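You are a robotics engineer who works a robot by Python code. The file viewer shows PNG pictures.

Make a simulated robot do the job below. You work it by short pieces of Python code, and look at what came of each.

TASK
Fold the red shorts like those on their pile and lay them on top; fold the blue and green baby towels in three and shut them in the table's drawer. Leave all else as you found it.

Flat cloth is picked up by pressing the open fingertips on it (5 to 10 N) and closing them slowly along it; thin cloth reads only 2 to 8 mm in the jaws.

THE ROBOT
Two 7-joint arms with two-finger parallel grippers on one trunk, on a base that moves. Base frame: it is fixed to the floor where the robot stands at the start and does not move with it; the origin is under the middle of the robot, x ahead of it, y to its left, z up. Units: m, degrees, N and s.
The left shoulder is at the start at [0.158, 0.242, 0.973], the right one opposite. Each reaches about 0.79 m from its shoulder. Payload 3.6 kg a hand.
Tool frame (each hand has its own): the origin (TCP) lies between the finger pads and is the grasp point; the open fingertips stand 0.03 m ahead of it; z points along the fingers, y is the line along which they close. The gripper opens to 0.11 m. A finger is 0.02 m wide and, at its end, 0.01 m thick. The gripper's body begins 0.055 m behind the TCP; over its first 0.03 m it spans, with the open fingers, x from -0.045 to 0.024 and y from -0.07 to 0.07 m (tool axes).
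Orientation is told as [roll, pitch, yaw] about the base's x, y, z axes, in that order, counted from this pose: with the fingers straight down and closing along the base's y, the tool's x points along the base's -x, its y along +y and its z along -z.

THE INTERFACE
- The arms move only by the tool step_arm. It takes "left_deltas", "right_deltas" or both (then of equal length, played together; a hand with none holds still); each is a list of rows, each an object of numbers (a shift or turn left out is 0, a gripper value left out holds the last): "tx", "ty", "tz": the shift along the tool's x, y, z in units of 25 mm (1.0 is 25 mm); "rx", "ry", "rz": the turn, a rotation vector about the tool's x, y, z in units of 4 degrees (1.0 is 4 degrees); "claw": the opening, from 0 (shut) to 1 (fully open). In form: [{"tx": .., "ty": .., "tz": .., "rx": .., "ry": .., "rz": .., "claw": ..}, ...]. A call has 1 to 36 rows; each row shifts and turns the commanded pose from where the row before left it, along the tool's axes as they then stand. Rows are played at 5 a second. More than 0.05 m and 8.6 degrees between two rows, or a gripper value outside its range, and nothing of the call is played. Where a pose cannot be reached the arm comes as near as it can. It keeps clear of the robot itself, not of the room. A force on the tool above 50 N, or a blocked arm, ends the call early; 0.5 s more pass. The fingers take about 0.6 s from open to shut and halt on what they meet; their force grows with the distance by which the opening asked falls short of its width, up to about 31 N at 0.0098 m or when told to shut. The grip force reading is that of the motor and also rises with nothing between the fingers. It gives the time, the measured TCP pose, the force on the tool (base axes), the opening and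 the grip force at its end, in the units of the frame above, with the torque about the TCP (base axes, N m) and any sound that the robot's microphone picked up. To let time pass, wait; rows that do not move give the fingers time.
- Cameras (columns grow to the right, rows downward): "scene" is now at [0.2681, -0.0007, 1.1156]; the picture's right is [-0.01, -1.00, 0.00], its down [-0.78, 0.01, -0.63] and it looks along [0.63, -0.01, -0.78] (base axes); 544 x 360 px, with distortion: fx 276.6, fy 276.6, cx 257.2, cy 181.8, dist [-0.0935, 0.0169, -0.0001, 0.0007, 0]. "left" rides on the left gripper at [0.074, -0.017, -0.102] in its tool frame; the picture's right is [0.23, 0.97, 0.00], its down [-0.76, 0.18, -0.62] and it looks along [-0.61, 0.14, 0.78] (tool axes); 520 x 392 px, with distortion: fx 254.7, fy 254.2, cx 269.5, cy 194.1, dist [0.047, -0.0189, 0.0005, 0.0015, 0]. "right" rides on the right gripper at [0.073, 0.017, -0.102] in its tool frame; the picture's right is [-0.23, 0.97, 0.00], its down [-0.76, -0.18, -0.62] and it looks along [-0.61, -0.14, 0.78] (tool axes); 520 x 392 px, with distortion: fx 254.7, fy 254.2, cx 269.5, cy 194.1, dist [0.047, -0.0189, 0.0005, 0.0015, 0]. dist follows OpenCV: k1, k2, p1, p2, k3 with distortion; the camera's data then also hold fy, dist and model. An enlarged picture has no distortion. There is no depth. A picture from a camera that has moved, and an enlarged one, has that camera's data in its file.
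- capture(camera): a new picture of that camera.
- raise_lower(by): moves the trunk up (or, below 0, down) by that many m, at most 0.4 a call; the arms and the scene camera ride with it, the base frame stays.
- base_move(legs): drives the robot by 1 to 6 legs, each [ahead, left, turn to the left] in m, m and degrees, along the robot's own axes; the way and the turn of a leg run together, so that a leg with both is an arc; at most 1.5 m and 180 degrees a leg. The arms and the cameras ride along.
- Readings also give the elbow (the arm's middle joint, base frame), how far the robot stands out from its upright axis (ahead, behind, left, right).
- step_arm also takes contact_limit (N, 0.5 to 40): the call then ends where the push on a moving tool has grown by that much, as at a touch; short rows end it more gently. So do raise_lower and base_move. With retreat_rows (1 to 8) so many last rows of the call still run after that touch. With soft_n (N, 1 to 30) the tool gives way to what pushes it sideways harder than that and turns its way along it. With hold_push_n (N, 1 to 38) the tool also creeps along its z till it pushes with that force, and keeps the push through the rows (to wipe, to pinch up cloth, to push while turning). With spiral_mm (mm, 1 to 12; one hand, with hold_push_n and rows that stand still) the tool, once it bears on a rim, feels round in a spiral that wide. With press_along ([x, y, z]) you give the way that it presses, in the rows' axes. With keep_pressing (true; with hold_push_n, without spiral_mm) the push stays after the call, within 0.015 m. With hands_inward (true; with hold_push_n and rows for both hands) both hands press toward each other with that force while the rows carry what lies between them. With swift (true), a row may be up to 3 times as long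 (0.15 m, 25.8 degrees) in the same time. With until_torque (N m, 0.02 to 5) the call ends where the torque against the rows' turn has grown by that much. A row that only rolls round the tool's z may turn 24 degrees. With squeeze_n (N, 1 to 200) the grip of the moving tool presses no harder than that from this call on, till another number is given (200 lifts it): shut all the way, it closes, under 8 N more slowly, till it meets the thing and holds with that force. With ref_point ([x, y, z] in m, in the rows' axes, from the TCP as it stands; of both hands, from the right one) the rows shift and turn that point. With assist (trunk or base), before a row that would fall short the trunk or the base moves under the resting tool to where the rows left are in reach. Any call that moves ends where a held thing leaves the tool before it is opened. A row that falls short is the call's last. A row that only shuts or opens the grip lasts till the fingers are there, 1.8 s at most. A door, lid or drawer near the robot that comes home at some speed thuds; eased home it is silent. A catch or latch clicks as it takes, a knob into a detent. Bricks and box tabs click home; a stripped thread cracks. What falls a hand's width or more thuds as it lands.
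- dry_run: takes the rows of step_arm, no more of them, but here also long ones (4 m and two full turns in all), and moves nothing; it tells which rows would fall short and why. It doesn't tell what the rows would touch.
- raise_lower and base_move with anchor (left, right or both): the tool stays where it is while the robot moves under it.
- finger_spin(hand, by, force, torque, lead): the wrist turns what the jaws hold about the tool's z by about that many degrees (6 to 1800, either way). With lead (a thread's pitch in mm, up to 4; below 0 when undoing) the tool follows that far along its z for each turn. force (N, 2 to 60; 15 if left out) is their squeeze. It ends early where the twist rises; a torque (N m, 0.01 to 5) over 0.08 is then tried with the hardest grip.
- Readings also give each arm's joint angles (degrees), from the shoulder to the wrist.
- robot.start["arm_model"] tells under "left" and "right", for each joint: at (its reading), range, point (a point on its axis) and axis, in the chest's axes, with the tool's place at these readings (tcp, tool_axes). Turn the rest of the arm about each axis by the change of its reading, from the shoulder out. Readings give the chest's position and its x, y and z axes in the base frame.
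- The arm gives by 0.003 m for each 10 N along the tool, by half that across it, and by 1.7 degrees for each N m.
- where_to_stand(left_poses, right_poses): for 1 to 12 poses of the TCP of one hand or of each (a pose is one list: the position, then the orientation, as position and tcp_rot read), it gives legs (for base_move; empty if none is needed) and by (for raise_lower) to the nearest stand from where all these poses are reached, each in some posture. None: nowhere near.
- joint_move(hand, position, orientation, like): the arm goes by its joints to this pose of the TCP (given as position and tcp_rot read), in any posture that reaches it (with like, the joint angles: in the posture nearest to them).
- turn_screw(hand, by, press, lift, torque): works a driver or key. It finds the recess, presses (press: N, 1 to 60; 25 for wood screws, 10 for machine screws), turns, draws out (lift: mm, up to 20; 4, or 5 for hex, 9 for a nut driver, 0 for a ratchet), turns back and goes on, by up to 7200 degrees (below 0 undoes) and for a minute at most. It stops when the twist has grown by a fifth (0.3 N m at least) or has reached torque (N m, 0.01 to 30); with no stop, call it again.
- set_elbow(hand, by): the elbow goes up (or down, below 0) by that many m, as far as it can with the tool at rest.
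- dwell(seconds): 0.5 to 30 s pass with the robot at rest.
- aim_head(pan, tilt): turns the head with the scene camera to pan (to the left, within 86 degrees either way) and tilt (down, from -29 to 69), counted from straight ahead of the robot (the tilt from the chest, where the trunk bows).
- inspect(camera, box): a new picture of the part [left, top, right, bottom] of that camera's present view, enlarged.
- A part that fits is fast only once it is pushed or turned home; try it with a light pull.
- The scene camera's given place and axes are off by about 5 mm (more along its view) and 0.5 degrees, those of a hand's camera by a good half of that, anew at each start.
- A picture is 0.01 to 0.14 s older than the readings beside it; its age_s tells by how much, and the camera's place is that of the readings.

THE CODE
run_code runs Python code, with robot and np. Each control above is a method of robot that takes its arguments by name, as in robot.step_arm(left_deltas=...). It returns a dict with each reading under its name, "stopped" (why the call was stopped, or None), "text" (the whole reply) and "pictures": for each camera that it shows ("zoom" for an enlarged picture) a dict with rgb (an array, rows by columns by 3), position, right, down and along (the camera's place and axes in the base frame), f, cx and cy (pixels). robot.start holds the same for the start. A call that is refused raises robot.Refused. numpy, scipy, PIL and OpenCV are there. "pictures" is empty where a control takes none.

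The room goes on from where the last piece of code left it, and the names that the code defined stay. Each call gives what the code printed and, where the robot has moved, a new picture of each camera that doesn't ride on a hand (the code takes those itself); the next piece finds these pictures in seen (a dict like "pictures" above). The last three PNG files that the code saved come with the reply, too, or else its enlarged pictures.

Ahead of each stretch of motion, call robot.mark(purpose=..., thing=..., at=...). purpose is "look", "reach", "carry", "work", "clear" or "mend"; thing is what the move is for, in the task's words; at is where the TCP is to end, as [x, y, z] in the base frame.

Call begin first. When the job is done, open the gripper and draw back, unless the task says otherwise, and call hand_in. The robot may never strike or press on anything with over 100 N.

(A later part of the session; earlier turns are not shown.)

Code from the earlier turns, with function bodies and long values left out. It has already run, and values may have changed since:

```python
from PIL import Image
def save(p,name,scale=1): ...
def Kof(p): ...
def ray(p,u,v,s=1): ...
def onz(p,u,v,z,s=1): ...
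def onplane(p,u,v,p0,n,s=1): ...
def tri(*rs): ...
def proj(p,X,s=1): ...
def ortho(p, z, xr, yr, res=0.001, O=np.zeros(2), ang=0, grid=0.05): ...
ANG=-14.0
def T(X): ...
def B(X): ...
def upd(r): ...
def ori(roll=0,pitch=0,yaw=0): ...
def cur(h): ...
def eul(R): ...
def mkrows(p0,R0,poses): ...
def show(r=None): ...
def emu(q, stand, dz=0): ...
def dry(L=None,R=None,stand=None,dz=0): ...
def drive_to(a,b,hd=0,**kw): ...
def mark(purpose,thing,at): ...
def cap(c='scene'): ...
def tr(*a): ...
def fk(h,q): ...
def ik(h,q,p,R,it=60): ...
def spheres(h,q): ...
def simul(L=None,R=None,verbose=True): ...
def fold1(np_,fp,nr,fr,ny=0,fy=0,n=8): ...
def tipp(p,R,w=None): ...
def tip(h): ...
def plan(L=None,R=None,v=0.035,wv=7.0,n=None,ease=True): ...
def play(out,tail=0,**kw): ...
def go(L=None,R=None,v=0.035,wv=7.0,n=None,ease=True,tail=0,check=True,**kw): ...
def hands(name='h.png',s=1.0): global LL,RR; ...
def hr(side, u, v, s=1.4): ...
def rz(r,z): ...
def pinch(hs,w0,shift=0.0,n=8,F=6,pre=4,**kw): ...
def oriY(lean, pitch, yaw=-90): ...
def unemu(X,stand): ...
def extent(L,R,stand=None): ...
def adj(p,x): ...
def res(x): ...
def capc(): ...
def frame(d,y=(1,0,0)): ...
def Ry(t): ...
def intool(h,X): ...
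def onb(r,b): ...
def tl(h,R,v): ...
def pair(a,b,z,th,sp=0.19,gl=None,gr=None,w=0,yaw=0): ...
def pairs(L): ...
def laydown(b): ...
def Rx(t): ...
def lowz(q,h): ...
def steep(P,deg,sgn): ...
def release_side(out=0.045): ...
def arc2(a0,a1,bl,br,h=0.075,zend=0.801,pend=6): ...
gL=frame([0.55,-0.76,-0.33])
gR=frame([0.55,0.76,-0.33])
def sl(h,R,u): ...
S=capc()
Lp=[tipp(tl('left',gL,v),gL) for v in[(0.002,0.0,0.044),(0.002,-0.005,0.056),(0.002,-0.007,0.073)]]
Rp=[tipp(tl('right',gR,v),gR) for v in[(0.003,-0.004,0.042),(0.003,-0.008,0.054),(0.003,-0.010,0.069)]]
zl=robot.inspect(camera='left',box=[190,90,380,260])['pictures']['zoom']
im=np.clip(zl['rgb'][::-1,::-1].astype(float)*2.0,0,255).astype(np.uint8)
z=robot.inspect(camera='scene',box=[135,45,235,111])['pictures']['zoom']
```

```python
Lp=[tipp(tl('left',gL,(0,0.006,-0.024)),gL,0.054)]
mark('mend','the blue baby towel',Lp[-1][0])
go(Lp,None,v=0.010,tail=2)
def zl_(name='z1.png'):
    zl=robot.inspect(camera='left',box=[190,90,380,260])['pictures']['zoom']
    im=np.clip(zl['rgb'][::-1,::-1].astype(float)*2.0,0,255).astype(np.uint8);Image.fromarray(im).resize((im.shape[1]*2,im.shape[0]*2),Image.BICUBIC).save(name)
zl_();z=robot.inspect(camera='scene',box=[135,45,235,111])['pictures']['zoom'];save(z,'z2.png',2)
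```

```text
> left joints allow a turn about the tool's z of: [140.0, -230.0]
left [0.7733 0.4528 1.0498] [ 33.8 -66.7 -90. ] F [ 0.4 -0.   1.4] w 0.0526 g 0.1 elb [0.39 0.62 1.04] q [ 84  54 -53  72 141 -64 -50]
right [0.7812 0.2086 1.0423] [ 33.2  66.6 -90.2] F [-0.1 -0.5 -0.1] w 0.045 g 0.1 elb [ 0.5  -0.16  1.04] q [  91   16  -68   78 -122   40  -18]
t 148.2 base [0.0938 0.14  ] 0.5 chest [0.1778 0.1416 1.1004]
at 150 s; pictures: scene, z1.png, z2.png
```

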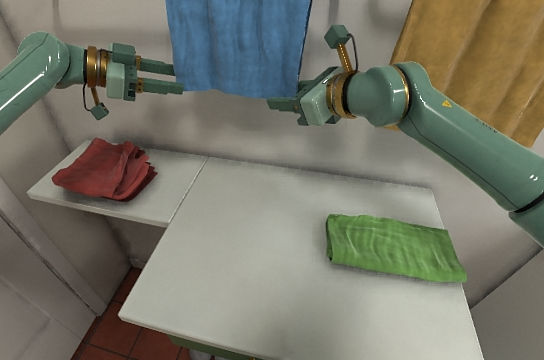

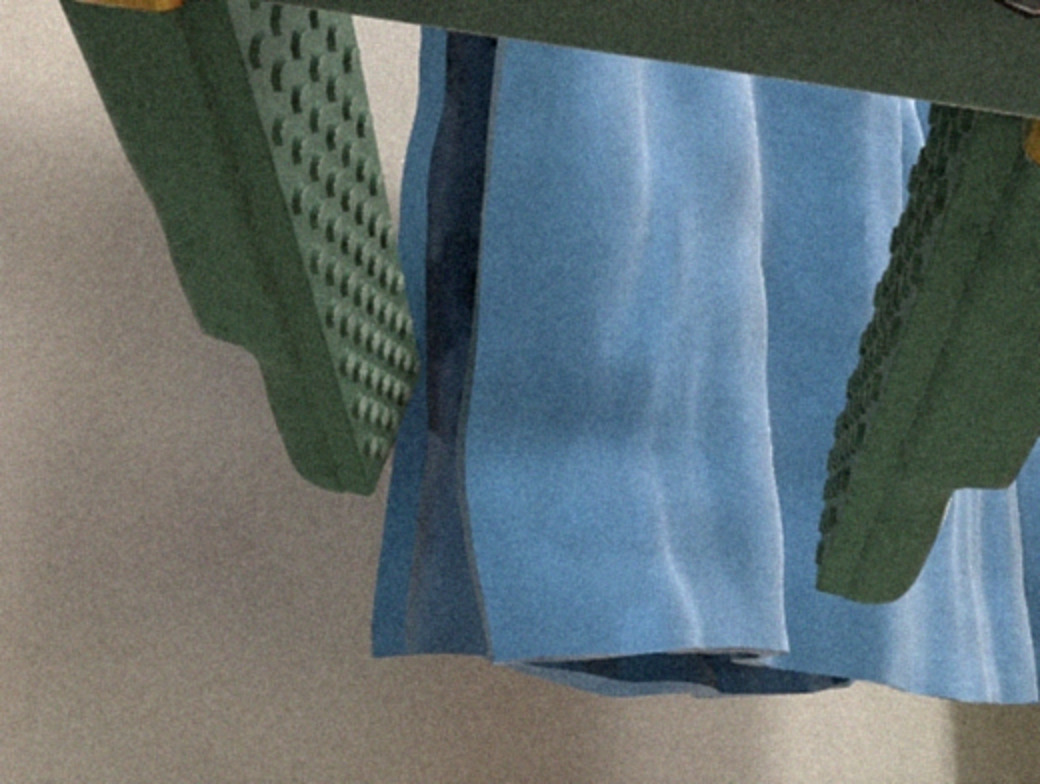

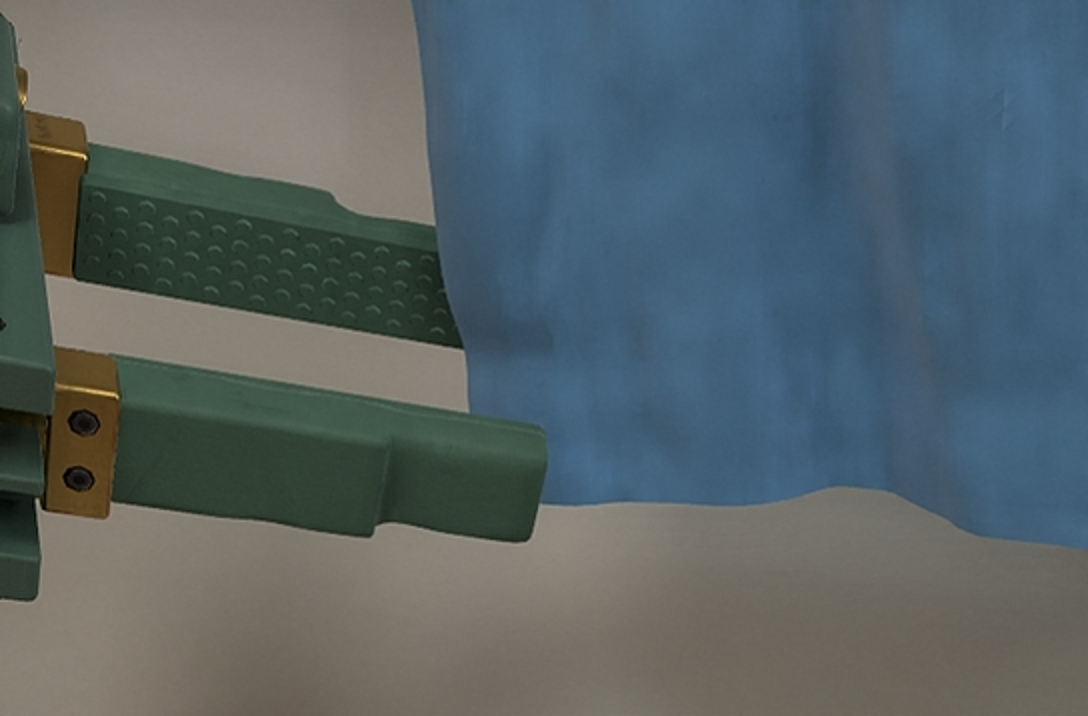

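```python
Lp=[tipp(tl('left',gL,v),gL) for v in[(0,-0.001,0.014),(0,-0.005,0.03)]]
mark('reach','the blue baby towel',Lp[-1][0])
go(Lp,None,v=0.009,tail=1)
zl_();z=robot.inspect(camera='scene',box=[135,45,235,111])['pictures']['zoom'];save(z,'z2.png',2)
```

```text
> left joints allow a turn about the tool's z of: [140.0, -240.0]
left [0.786  0.4273 1.0385] [ 33.4 -66.2 -89.7] F [0.6 0.  1.1] w 0.0526 g 0.1 elb [0.4  0.61 1.04] q [ 84  51 -56  72 139 -60 -50]
right [0.7812 0.2087 1.0423] [ 33.2  66.6 -90.2] F [-0.1 -0.4  0. ] w 0.045 g 0.0 elb [ 0.5  -0.16  1.04] q [  91   16  -68   78 -122   40  -18]
t 151.2 base [0.0938 0.14  ] 0.5 chest [0.1776 0.1417 1.1009]
at 152 s; pictures: scene, z1.png, z2.png
```

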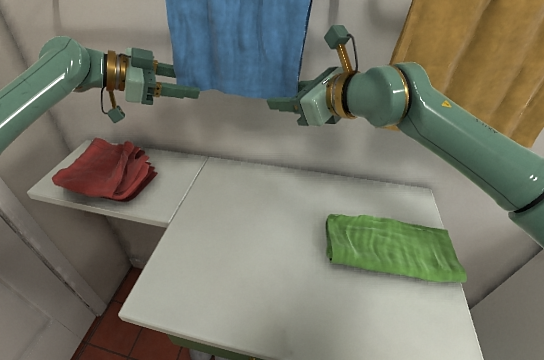

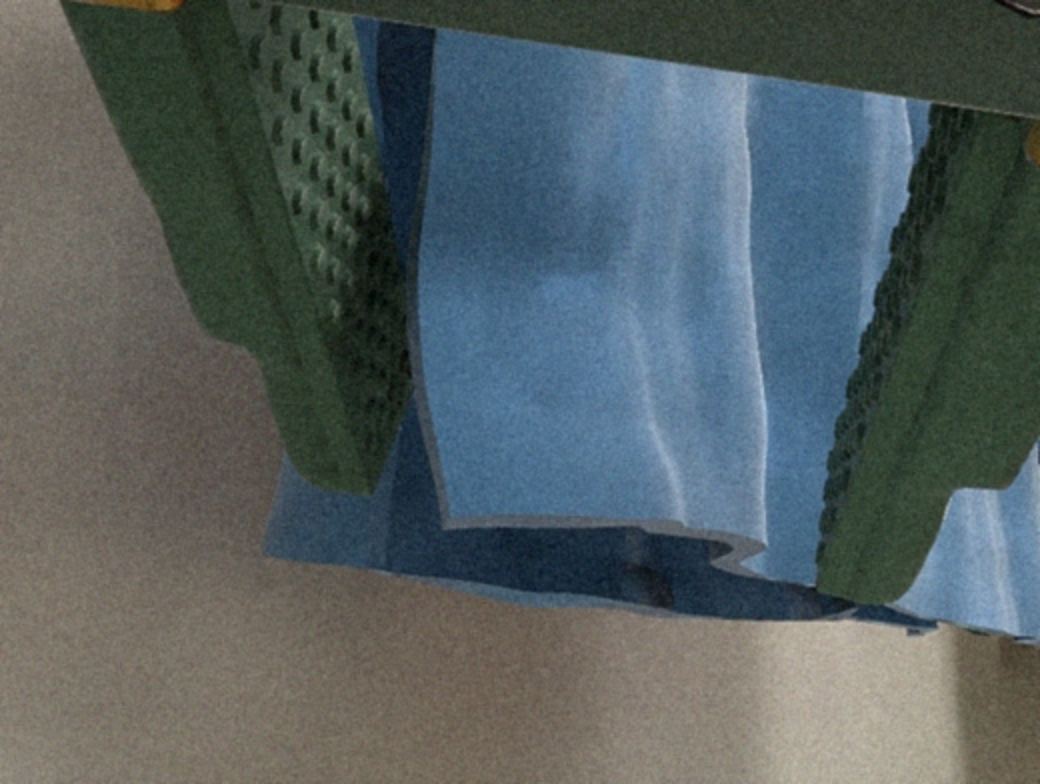

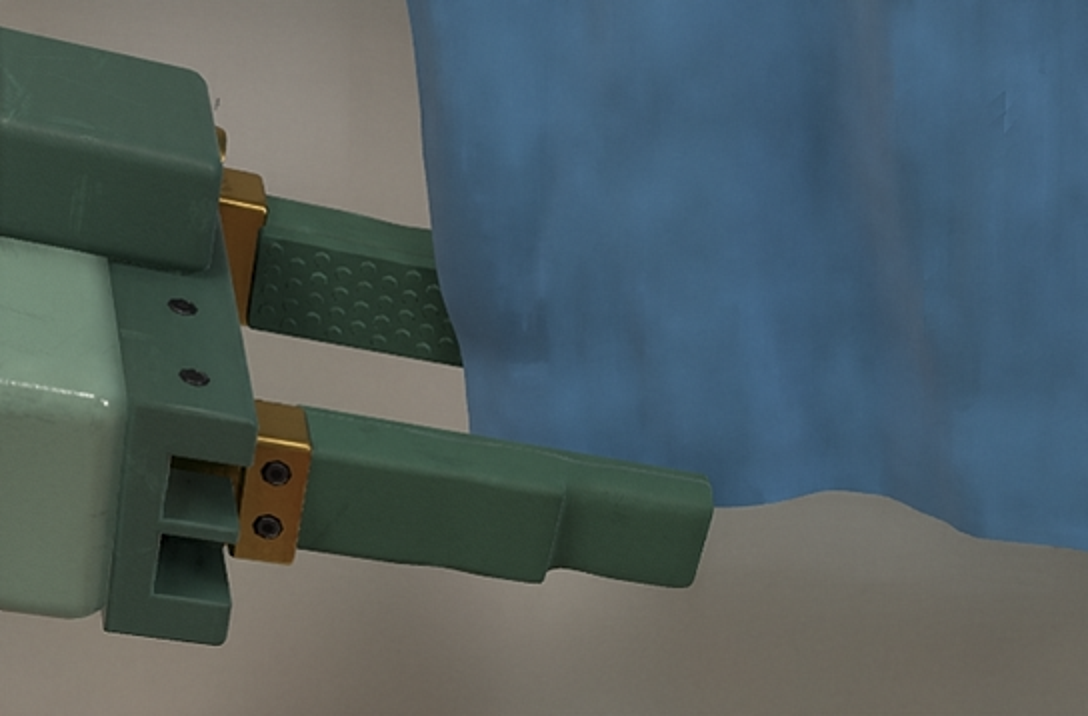

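```python
mark('work','the blue baby towel',cur('left')[0])
rl=[dict(ty=0.06,tx=-0.025,claw=0.0526*(1-(i+1)/5)/0.11) for i in range(5)]+[dict(claw=0.0)]*2
rr=[dict(ty=0.04,tz=0.02,claw=0.045*(1-(i+1)/5)/0.11) for i in range(5)]+[dict(claw=0.0)]*2
show(robot.step_arm(left_deltas=rl,right_deltas=rr))
hands(s=1.4);print(tip('left'),tip('right'))
```

```text
> left joints allow a turn about the tool's z of: [130.0, -240.0]
  > right joints allow a turn about the tool's z of: [230.0, -170.0]
left [0.7921 0.4297 1.0429] [ 33.7 -66.3 -90.2] F [ 0.6 -0.   1.3] w 0.0042 g 8.0 elb [0.41 0.61 1.04] q [ 86  50 -55  69 139 -62 -50]
right [0.7877 0.2078 1.0423] [ 32.8  66.6 -90.6] F [-0.1 -0.3 -0.1] w 0.0032 g 22.4 elb [ 0.5  -0.15  1.04] q [  92   16  -68   76 -119   39  -20]
t 153.0 base [0.0938 0.14  ] 0.5 chest [0.1776 0.1417 1.1009]
[0.8086 0.4068 1.0329] [0.8042 0.2308 1.0323]
at 153 s; pictures: scene, h.png
```

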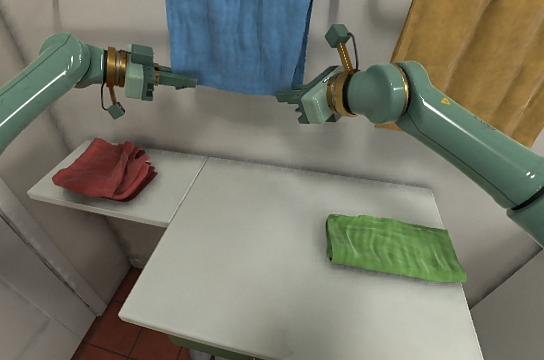

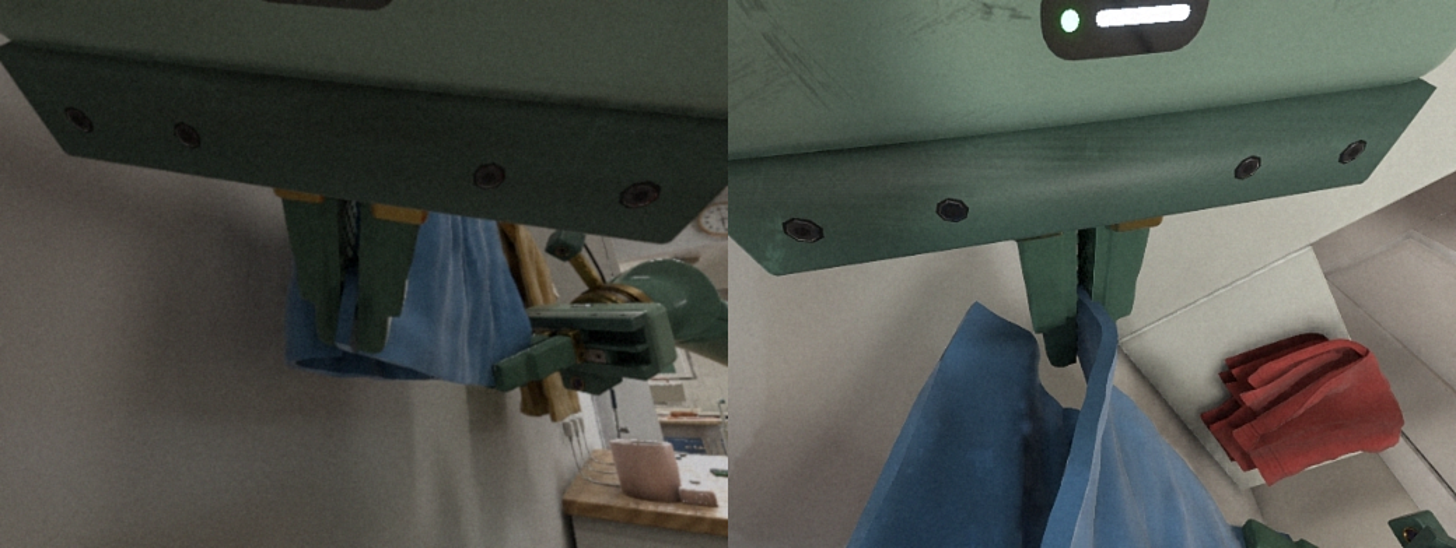

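```python
Lp,Rp=pairs([(0.76,0.319,1.05,10,0.18),(0.69,0.315,1.11,18,0.185),(0.61,0.31,1.24,18,0.188)])
Lq,Rq=pairs([(0.555,0.305,1.33,15,0.19),(0.50,0.30,1.41,12,0.19)])
print(dry(Lp+Lq,Rp+Rq))
mark('carry','the blue baby towel',Lp[-1][0])
go(Lp,Rp,v=0.025)
hands(s=1.4)
```

```text
every row is in reach
  > left joints allow a turn about the tool's z of: [240.0, -170.0]
  > right joints allow a turn about the tool's z of: [190.0, -180.0]
left [0.5968 0.4259 1.2539] [ -5.5 -61.  -54.9] F [ 0.7 -4.8  0.8] w 0.0032 g 31.8 elb [0.33 0.66 1.14] q [116  67 -57  95 153 -91  10]
right [0.5951 0.1953 1.2537] [  -4.5   60.9 -124.4] F [-0.1  4.3 -0.4] w 0.0031 g 32.0 elb [ 0.48 -0.19  1.19] q [ 120   23  -61  101 -115   76    8]
t 156.8 base [0.0938 0.14  ] 0.5 chest [0.1777 0.1418 1.1011]
at 158 s; pictures: scene, h.png
```

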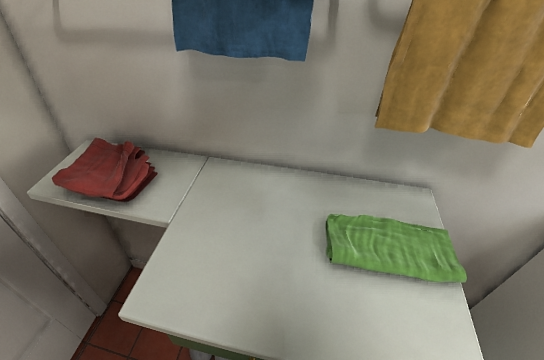

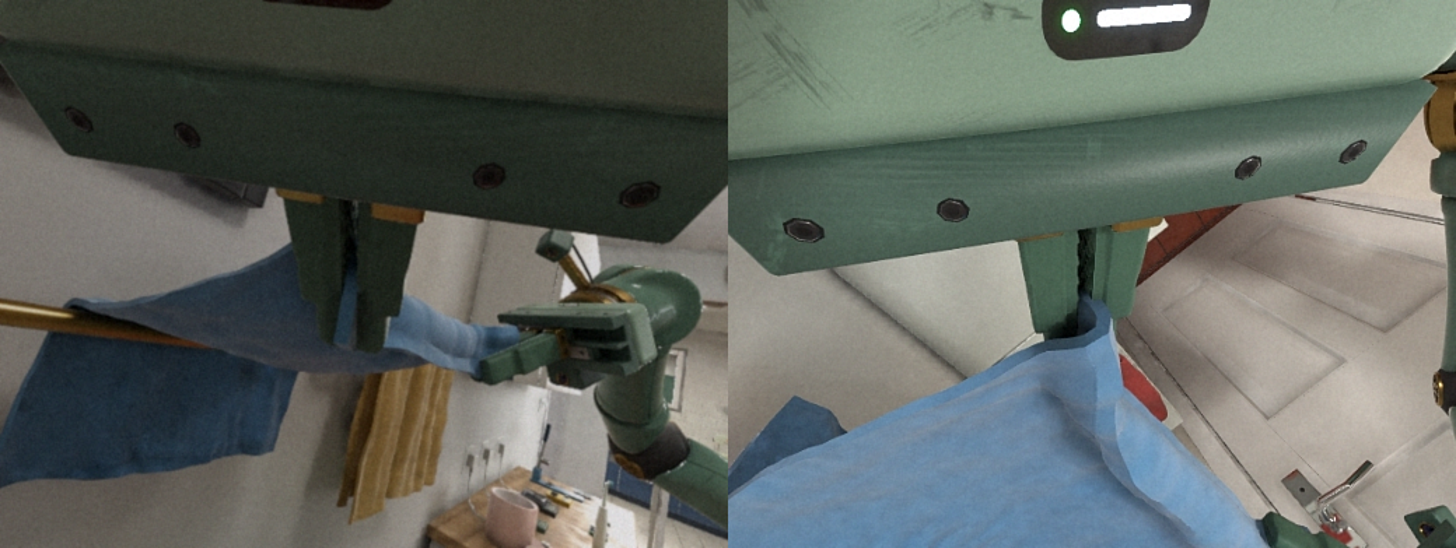

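```python
spB=0.180
Lq,Rq=pairs([(0.555,0.305,1.33,15,0.181),(0.495,0.30,1.415,12,spB)])
mark('carry','the blue baby towel',Lq[-1][0])
go(Lq,Rq,v=0.022,tail=3)
S=capc();save(S,'s.png',2);hands(s=1.4)
```

```text
> left joints allow a turn about the tool's z of: [230.0, -130.0]
  > right joints allow a turn about the tool's z of: [190.0, -170.0]
left [0.4816 0.4124 1.4297] [  5.2 -63.3 -63.9] F [ 0.6 -1.7  0.7] w 0.0032 g 30.8 elb [0.34 0.62 1.24] q [ 142   53  -48   81  164 -119   41]
right [0.4821 0.186  1.4291] [   4.8   63.7 -116.3] F [-0.3  0.8 -0.5] w 0.0031 g 30.8 elb [ 0.42 -0.17  1.31] q [ 145   17  -55   86 -106   92    3]
t 161.0 base [0.0938 0.14  ] 0.5 chest [0.1773 0.1417 1.1015]
at 163 s; pictures: scene, s.png, h.png
```

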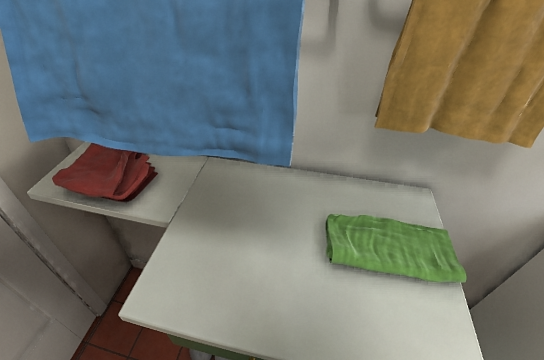

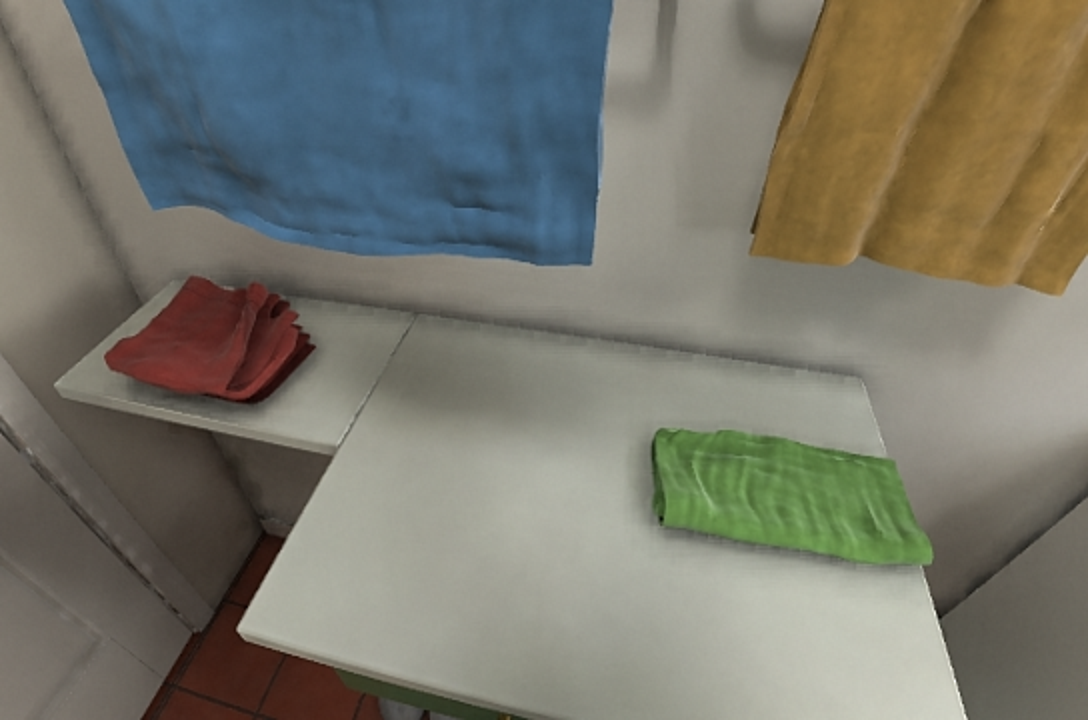

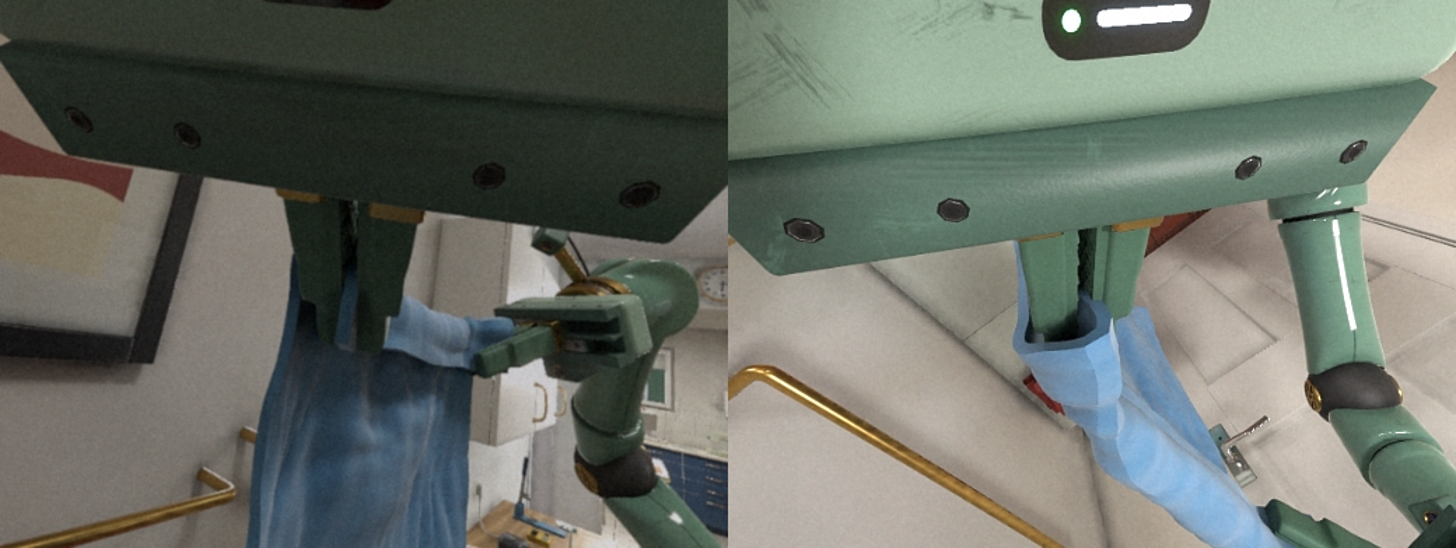

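```python
bB=0.278;spB=0.179
Lp,Rp=pairs([(0.465,bB,1.19,30,spB)])
mark('carry','the blue baby towel',Lp[-1][0])
go(Lp,Rp,v=0.022)
upd(robot.aim_head(pan=8,tilt=55))
S=capc();save(S,'s.png',2)
```

```text
> left joints allow a turn about the tool's z of: [240.0, -140.0]
  > right joints allow a turn about the tool's z of: [170.0, -210.0]
left [0.4553 0.3902 1.2068] [-21.8 -52.8 -40.9] F [ 0.6 -0.5  0.7] w 0.0039 g 5.0 elb [0.25 0.69 1.12] q [105  83 -42 124 162 -89  30]
right [0.4553 0.1665 1.2067] [ -21.6   52.8 -139.1] F [ 0.1 -0.3 -0.4] w 0.0039 g 4.7 elb [ 0.47 -0.23  1.19] q [ 119   29  -55  128 -112   83   35]
t 166.9 base [0.0938 0.14  ] 0.5 chest [0.1775 0.1418 1.1012]
at 168 s; pictures: scene, s.png
```

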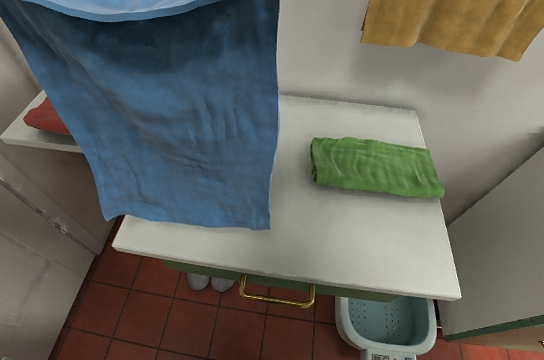

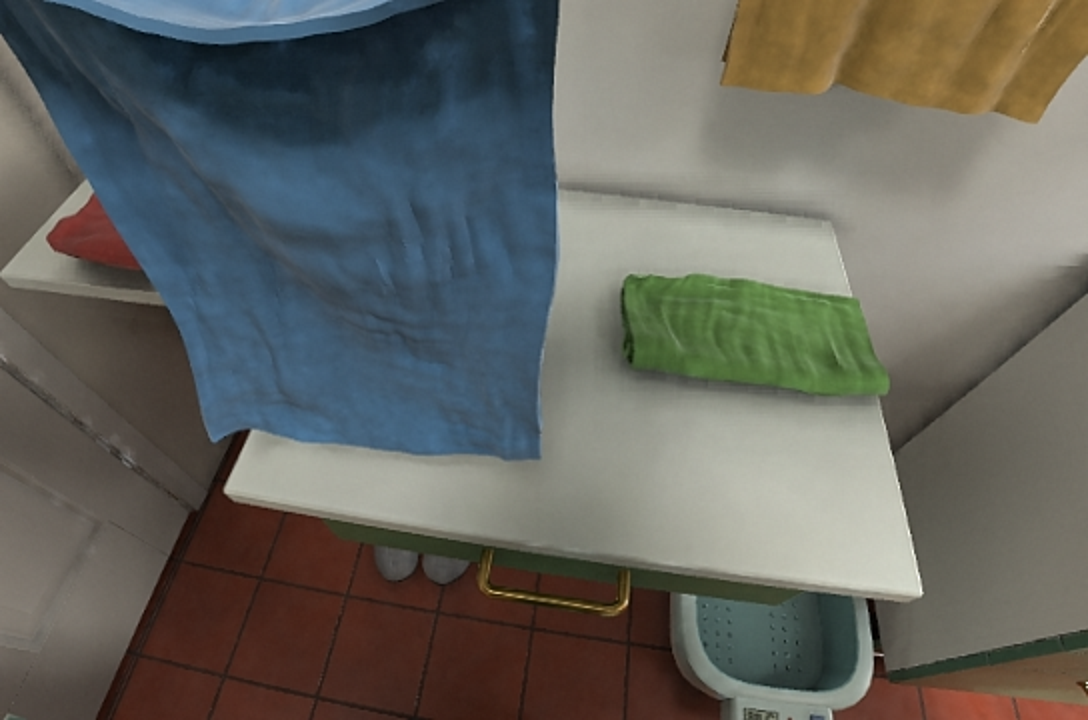

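```python
for a in(0.46,0.47,0.48):print(a,[T(onplane(S,u,v,B([a,0,0]),B([1,0,0]),2)) for u,v in[(213,441),(380,448),(540,458)]])
def nog(P): return [q[:2] for q in P]   # leave the grip as it is
Lp,Rp=pairs([(0.452,bB,1.155,32,spB),(0.475,bB,1.115,36,spB),(0.60,bB,1.0,48,spB),(0.72,bB,0.888,58,spB)])
extent(Lp,Rp)
mark('work','the blue baby towel',Lp[-1][0])
go(nog(Lp),nog(Rp),v=0.02)
hands(s=1.4);S=capc();save(S,'s.png',2)
ortho(S,0.787,(0.38,0.88),(0.0,0.5),res=0.0006,ang=ANG).save('o1.png')
```

```text
0.46 [array([0.46  , 0.4401, 0.8177]), array([0.46  , 0.2815, 0.8568]), array([0.46  , 0.1611, 0.8791])]
0.47 [array([0.47  , 0.4571, 0.7931]), array([0.47  , 0.2891, 0.8346]), array([0.47  , 0.1615, 0.8582])]
0.48 [array([0.48  , 0.4742, 0.7685]), array([0.48  , 0.2967, 0.8124]), array([0.48  , 0.162 , 0.8373])]
  left e0.000 bmax 0.75 amax 0.50 zmin 1.04 elb [0.21 0.7  1.12] [100  90 -43 130 163 -83  23]
  left e0.000 bmax 0.75 amax 0.52 zmin 1.04 elb [0.22 0.7  1.11] [ 95  89 -48 129 159 -79  18]
  left e0.000 bmax 0.72 amax 0.66 zmin 1.01 elb [0.32 0.67 1.07] [ 86  69 -60 105 148 -82  12]
  left e0.000 bmax 0.63 amax 0.79 zmin 0.92 elb [0.43 0.58 1.03] [ 85  42 -66  60 150 -96   1]
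  right e0.000 bmax 0.20 amax 0.53 zmin 1.04 elb [ 0.47 -0.23  1.17] [ 115   30  -57  134 -115   82   40]
  right e0.000 bmax 0.20 amax 0.53 zmin 1.04 elb [ 0.48 -0.24  1.13] [ 108   32  -60  133 -117   78   38]
  right e0.000 bmax 0.20 amax 0.68 zmin 1.00 elb [ 0.48 -0.24  1.05] [  92   32  -68  109 -108   68   13]
  right e0.000 bmax 0.20 amax 0.82 zmin 0.92 elb [ 0.49 -0.16  1.02] [ 86  17 -71  65 -93  71 -22]
  > left joints allow a turn about the tool's z of: [210.0, -180.0]
  > right joints allow a turn about the tool's z of: [190.0, -150.0]
left [0.721  0.3891 0.9072] [-42.7 -29.2 -27. ] F [ 0.3 -1.2  1.2] w 0.0039 g 4.7 elb [0.43 0.58 1.03] q [ 84  42 -66  60 150 -97   1]
right [0.719  0.1667 0.906 ] [ -42.6   29.1 -152.8] F [-0.3  0.  -0.1] w 0.0039 g 5.8 elb [ 0.49 -0.16  1.01] q [ 86  17 -70  66 -94  72 -22]
t 174.0 base [0.0938 0.14  ] 0.5 chest [0.1778 0.1417 1.101 ]
at 174 s; pictures: scene, h.png, s.png, o1.png
```

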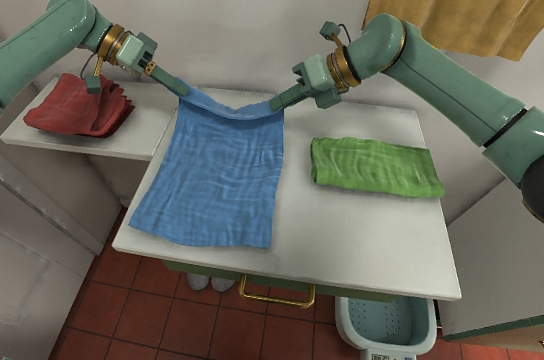

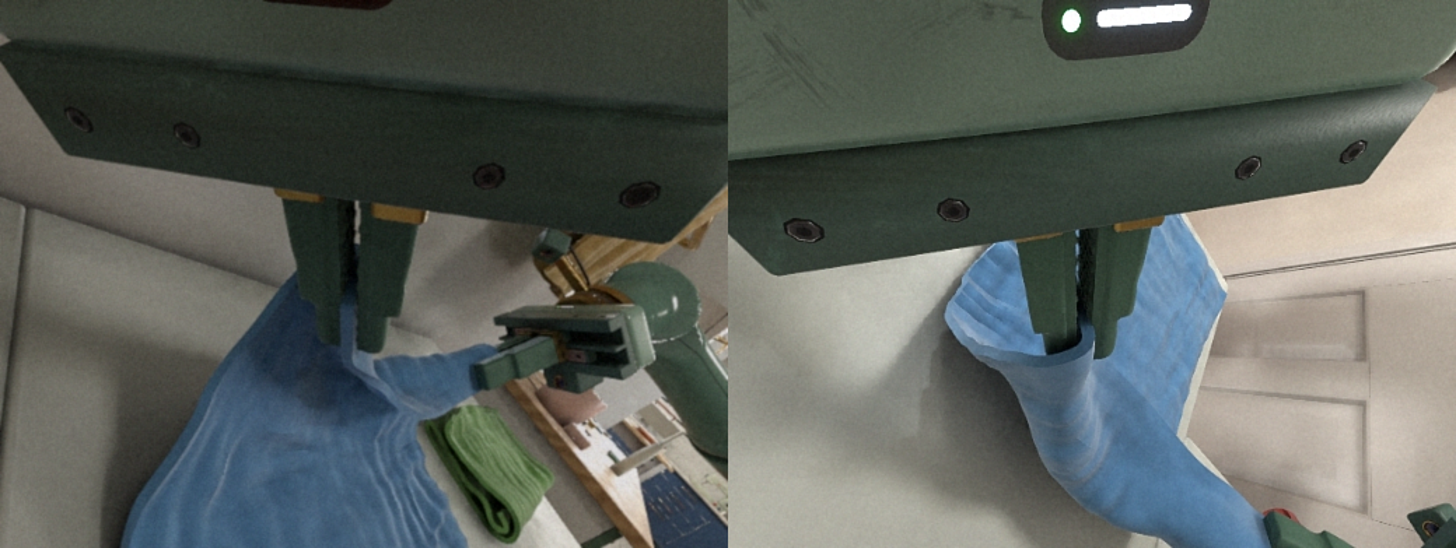

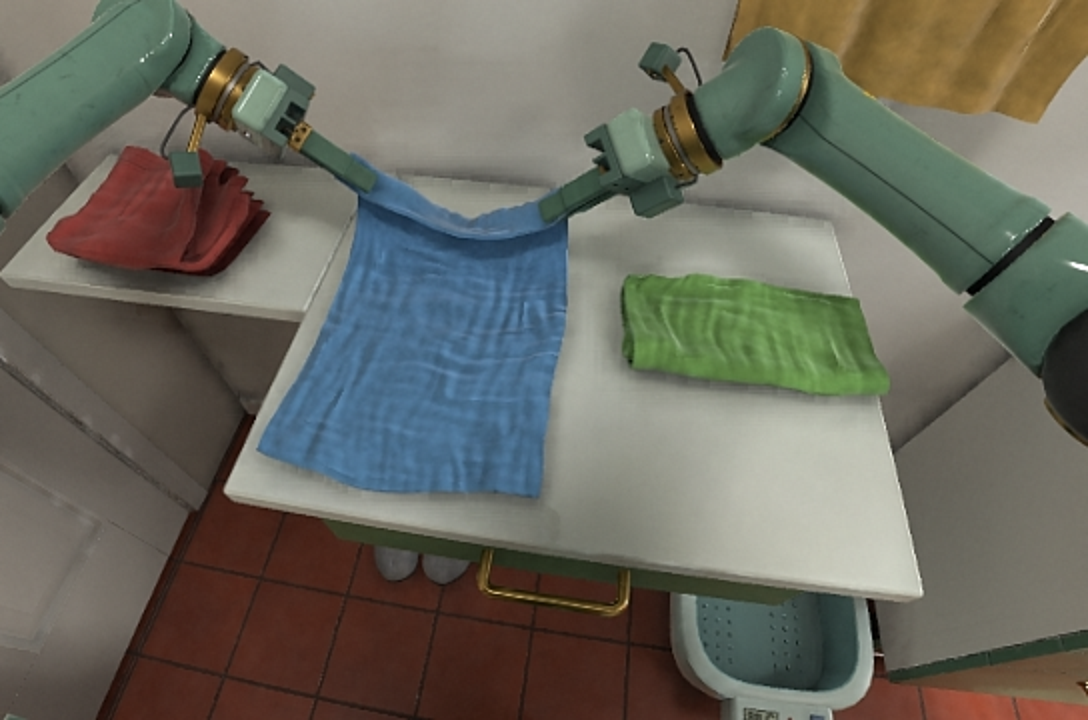

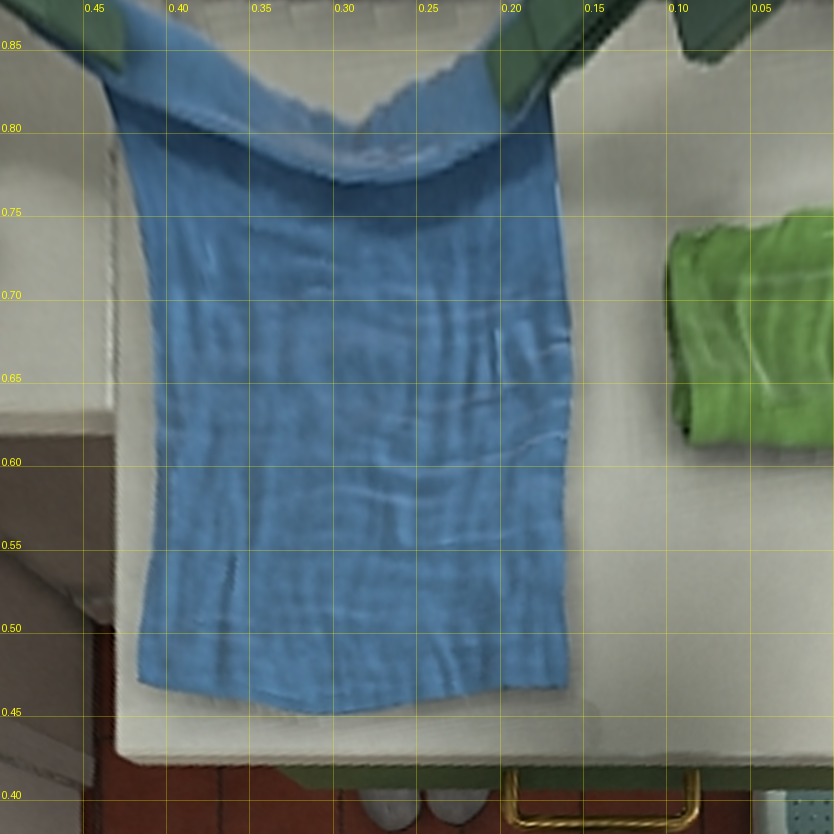

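```python
Lp,Rp=pairs([(0.722,0.28,0.868,62,0.19),(0.685,0.282,0.845,66,0.197),(0.645,0.283,0.824,68,0.199),(0.618,0.283,0.812,70,0.199)])
Rp=steep(Rp,[2,5,8,10],-1);Lp=steep(Lp,[2,5,8,10],1)
Rp=[(q[0]+[0,0,0.003],q[1]) for q in Rp]
extent(Lp[-1:],Rp[-1:])
mark('work','the blue baby towel',Lp[-1][0])
go(nog(Lp),nog(Rp),v=0.014)
hands(s=1.4);S=capc();save(S,'s.png',2)
ortho(S,0.795,(0.38,0.88),(0.0,0.5),res=0.0006,ang=ANG).save('o1.png')
```

```text
left e0.000 bmax 0.68 amax 0.70 zmin 0.86 elb [0.38 0.63 1.01] [ 77  55 -72  83 143 -90  13]
  right e0.000 bmax 0.20 amax 0.74 zmin 0.87 elb [ 0.48 -0.19  0.99] [  81   23  -78   85 -101   72    0]
  > left joints allow a turn about the tool's z of: [230.0, -180.0]
  > right joints allow a turn about the tool's z of: [200.0, -170.0]
left [0.6208 0.4012 0.8341] [-38.9 -14.  -27.4] F [ 0.7 -5.6  0.3] w 0.0042 g 5.1 elb [0.37 0.62 1.01] q [ 74  54 -68  84 142 -92  15]
right [0.6208 0.1652 0.8378] [ -39.1   13.5 -152.9] F [-0.1  4.6 -0.5] w 0.0043 g 6.7 elb [ 0.48 -0.19  0.99] q [  81   23  -78   85 -101   72    1]
t 177.5 base [0.0938 0.14  ] 0.5 chest [0.1777 0.1417 1.1011]
at 177 s; pictures: scene, h.png, s.png, o1.png
```

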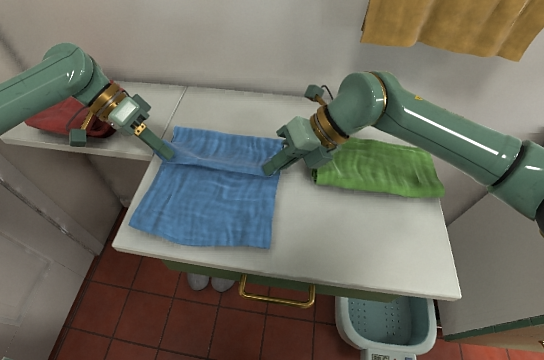

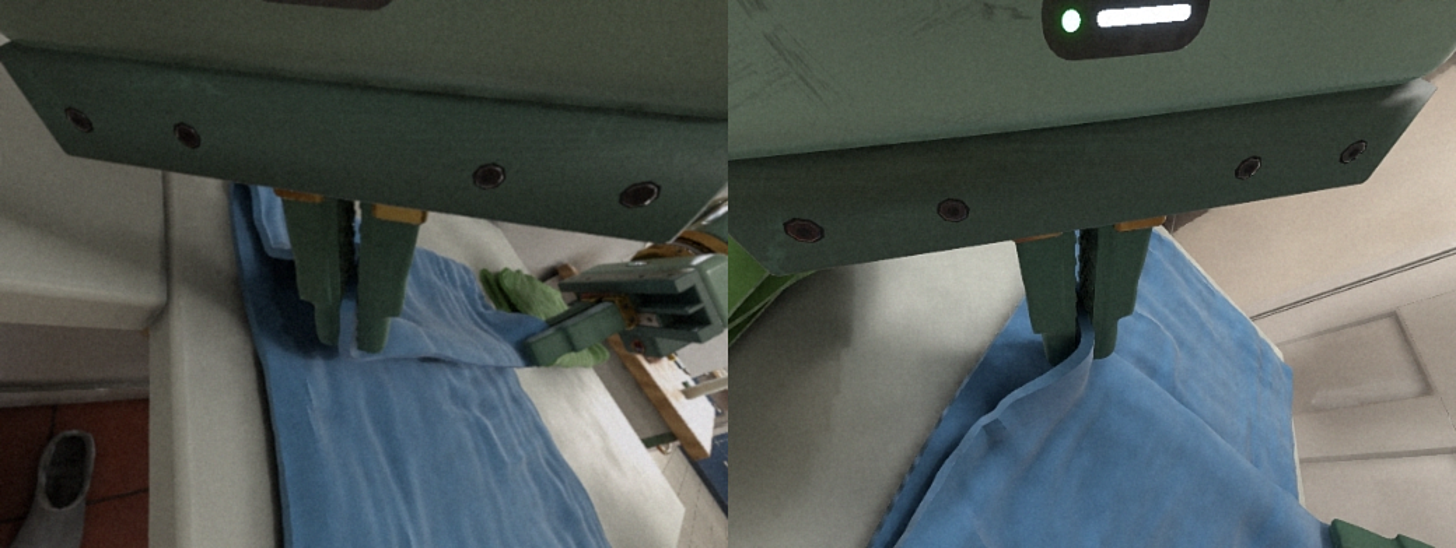

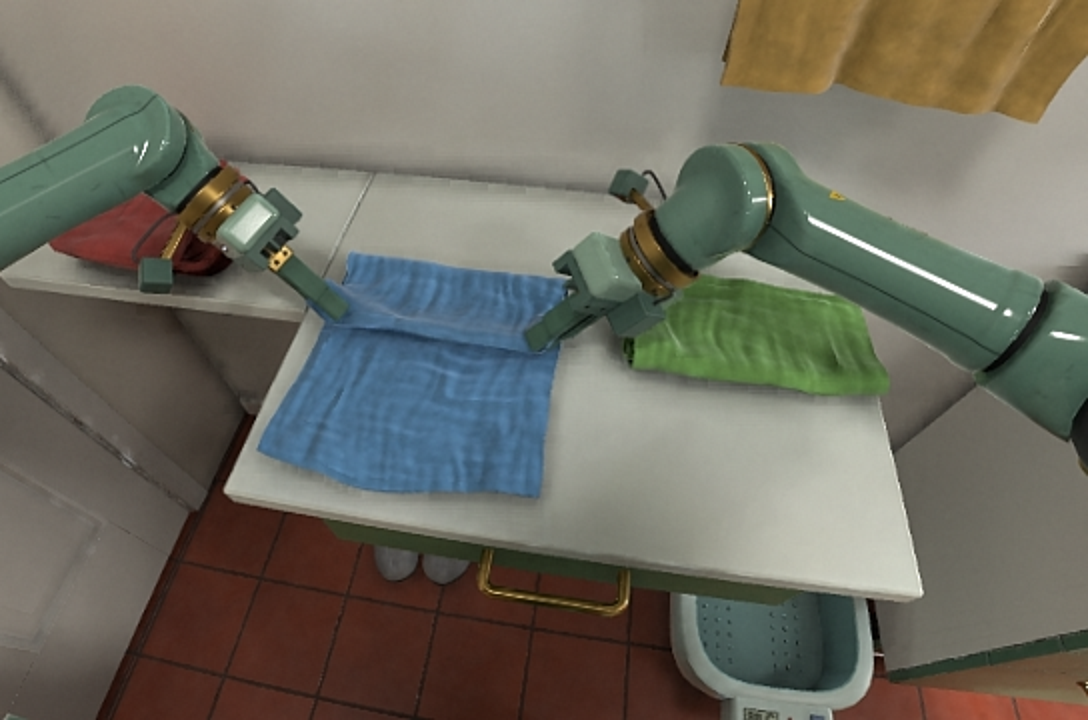

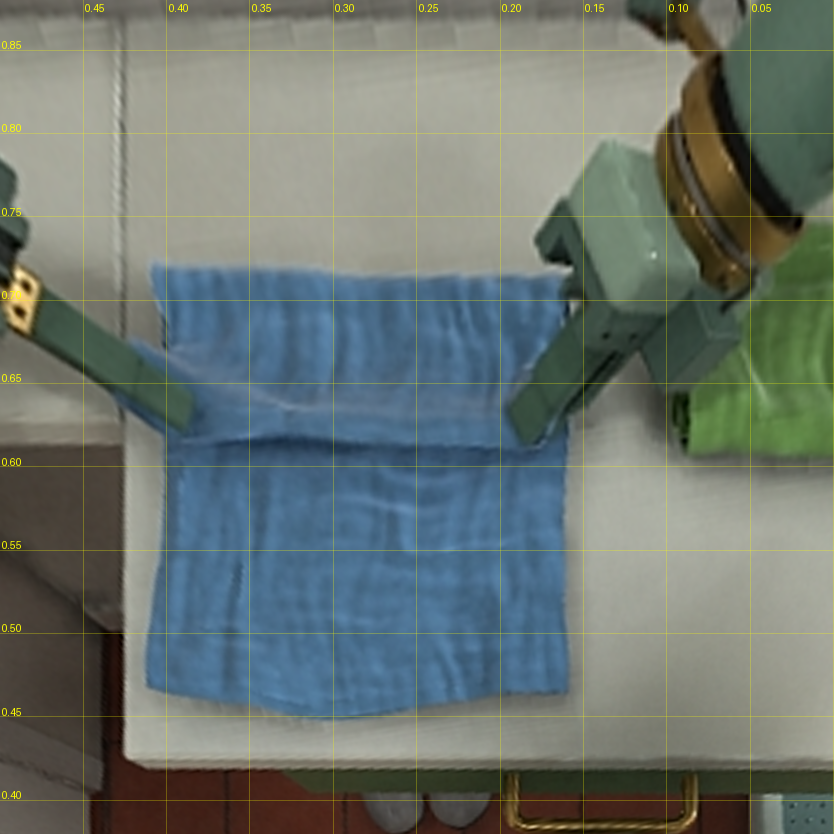

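```python
qL,qR=cur('left')[1],cur('right')[1];tL,tR=tip('left'),tip('right')
mark('clear','the blue baby towel',[0.58,0.44,0.88])
go([tipp(tL+[-0.004,-0.004,0],qL)[:2]],[tipp(tR+[-0.004,0.004,0],qR)[:2]],n=2)
rows=[dict(claw=0.1),dict(claw=0.19)];upd(robot.step_arm(left_deltas=rows,right_deltas=rows))
tL,tR=tip('left'),tip('right');oL=oriY(-8,0);oR=oriY(8,0)
Lp=[tipp(tL+[0,0.04,0.008],qL,0.022),tipp([0.57,0.44,0.86],sl('left',oL,0.35),0.03)]
Rp=[tipp(tR+[0,-0.04,0.008],qR,0.022),tipp([0.57,0.125,0.86],sl('right',oR,0.35),0.03)]
go(Lp,Rp,v=0.02)
S=capc();save(S,'s.png',2)
ortho(S,0.789,(0.38,0.88),(0.0,0.5),res=0.0006,ang=ANG).save('o1.png')
```

```text
> left joints allow a turn about the tool's z of: [230.0, -180.0]
  > right joints allow a turn about the tool's z of: [200.0, -170.0]
left [0.6172 0.3982 0.8348] [-38.8 -13.9 -27.5] F [ 0.5 -2.4  1. ] w 0.004 g 5.5 elb [0.37 0.63 1.01] q [ 74  55 -68  85 141 -91  15]
right [0.6176 0.168  0.8379] [ -38.8   13.5 -152.8] F [ 0.   1.5 -0.4] w 0.004 g 5.8 elb [ 0.48 -0.19  0.99] q [  81   23  -78   86 -102   72    2]
t 178.3 base [0.0938 0.14  ] 0.5 chest [0.1777 0.1418 1.1011]
  > left joints allow a turn about the tool's z of: [220.0, -180.0]
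  > right joints allow a turn about the tool's z of: [210.0, -160.0]
left [0.5739 0.4541 0.8862] [-24.5 -16.7 -50. ] F [ 0.5 -0.6  0.3] w 0.0309 g 0.1 elb [0.34 0.66 1.04] q [  79   65  -66   98  142 -105    9]
right [0.5754 0.1103 0.8863] [ -24.7   16.7 -130.1] F [ 0.2  0.  -0.5] w 0.0309 g 0.0 elb [ 0.47 -0.24  1.04] q [  92   32  -83  102 -104   83  -11]
t 181.6 base [0.0938 0.14  ] 0.5 chest [0.1779 0.1417 1.1011]
at 182 s; pictures: scene, s.png, o1.png
```

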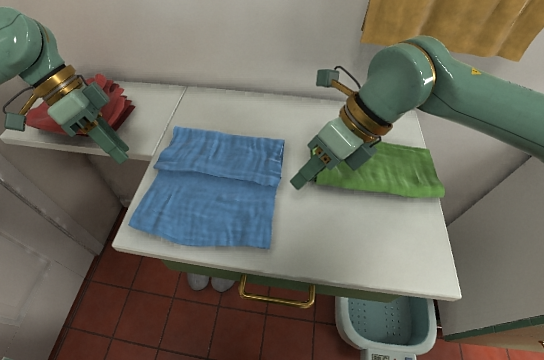

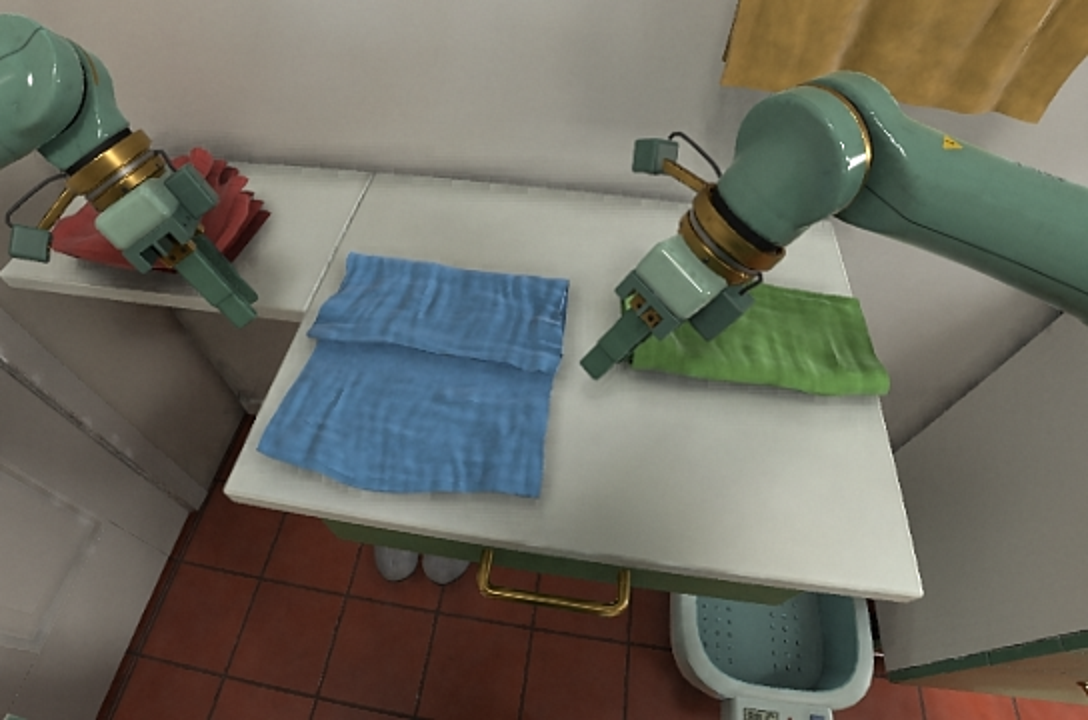

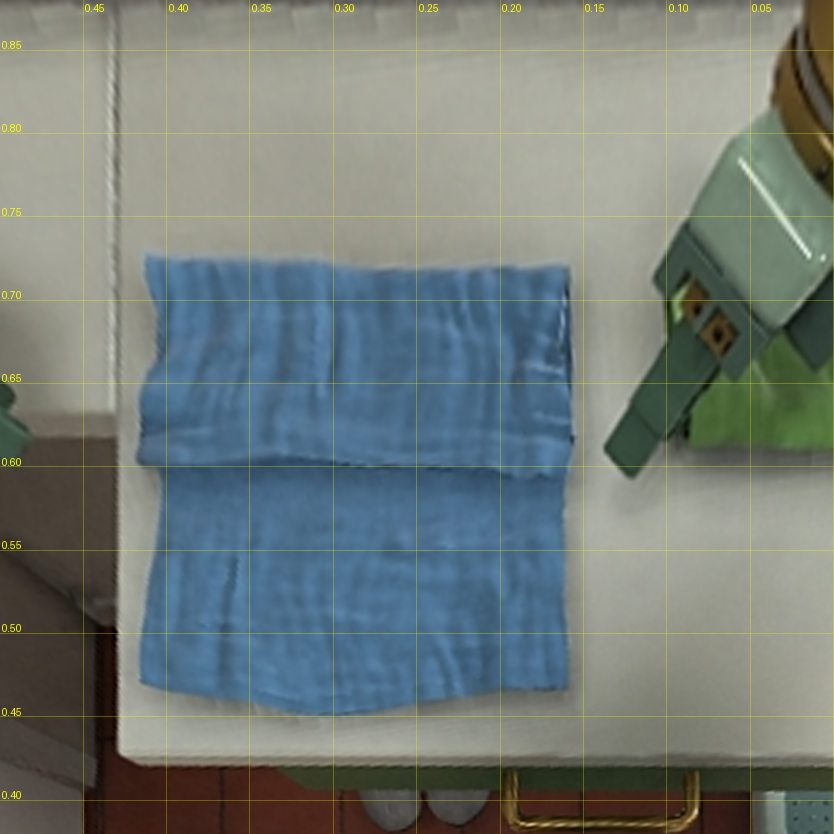

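```python
pL=np.array([0.480,0.388]);pR=np.array([0.481,0.186])
Lp=[tipp([0.505,0.41,0.845],sl('left',oL,0.75),0.034),tipp([*pL,0.800],oL,0.034)]
Rp=[tipp([0.505,0.165,0.845],sl('right',oR,0.75),0.034),tipp([*pR,0.804],oR,0.034)]
mark('reach','the blue baby towel',[*pL,0.815])
go(Lp,Rp,wv=8)
hands(s=1.4)
o1=ortho(LL,0.786,(0.41,0.55),(0.31,0.47),res=0.0003,ang=ANG,grid=0.01);o2=ortho(RR,0.786,(0.41,0.55),(0.11,0.27),res=0.0003,ang=ANG,grid=0.01)
Image.fromarray(np.hstack([np.array(o1),np.array(o2)])).save('o1.png')
```

```text
> left joints allow a turn about the tool's z of: [180.0, -170.0]
  > right joints allow a turn about the tool's z of: [210.0, -170.0]
left [0.48   0.391  0.8305] [ -0.1  -8.1 -89.7] F [ 0.5 -0.2  0.6] w 0.0341 g 0.1 elb [0.32 0.66 1.02] q [  71   67  -70  132  108 -100    4]
right [0.4806 0.1826 0.8344] [  0.    7.9 -90.3] F [ 0.3 -0.   0. ] w 0.0341 g 0.1 elb [ 0.51 -0.13  1.07] q [ 100   11 -100  111 -125   87  -13]
t 183.7 base [0.0938 0.14  ] 0.5 chest [0.1775 0.1417 1.1012]
at 184 s; pictures: scene, h.png, o1.png
```

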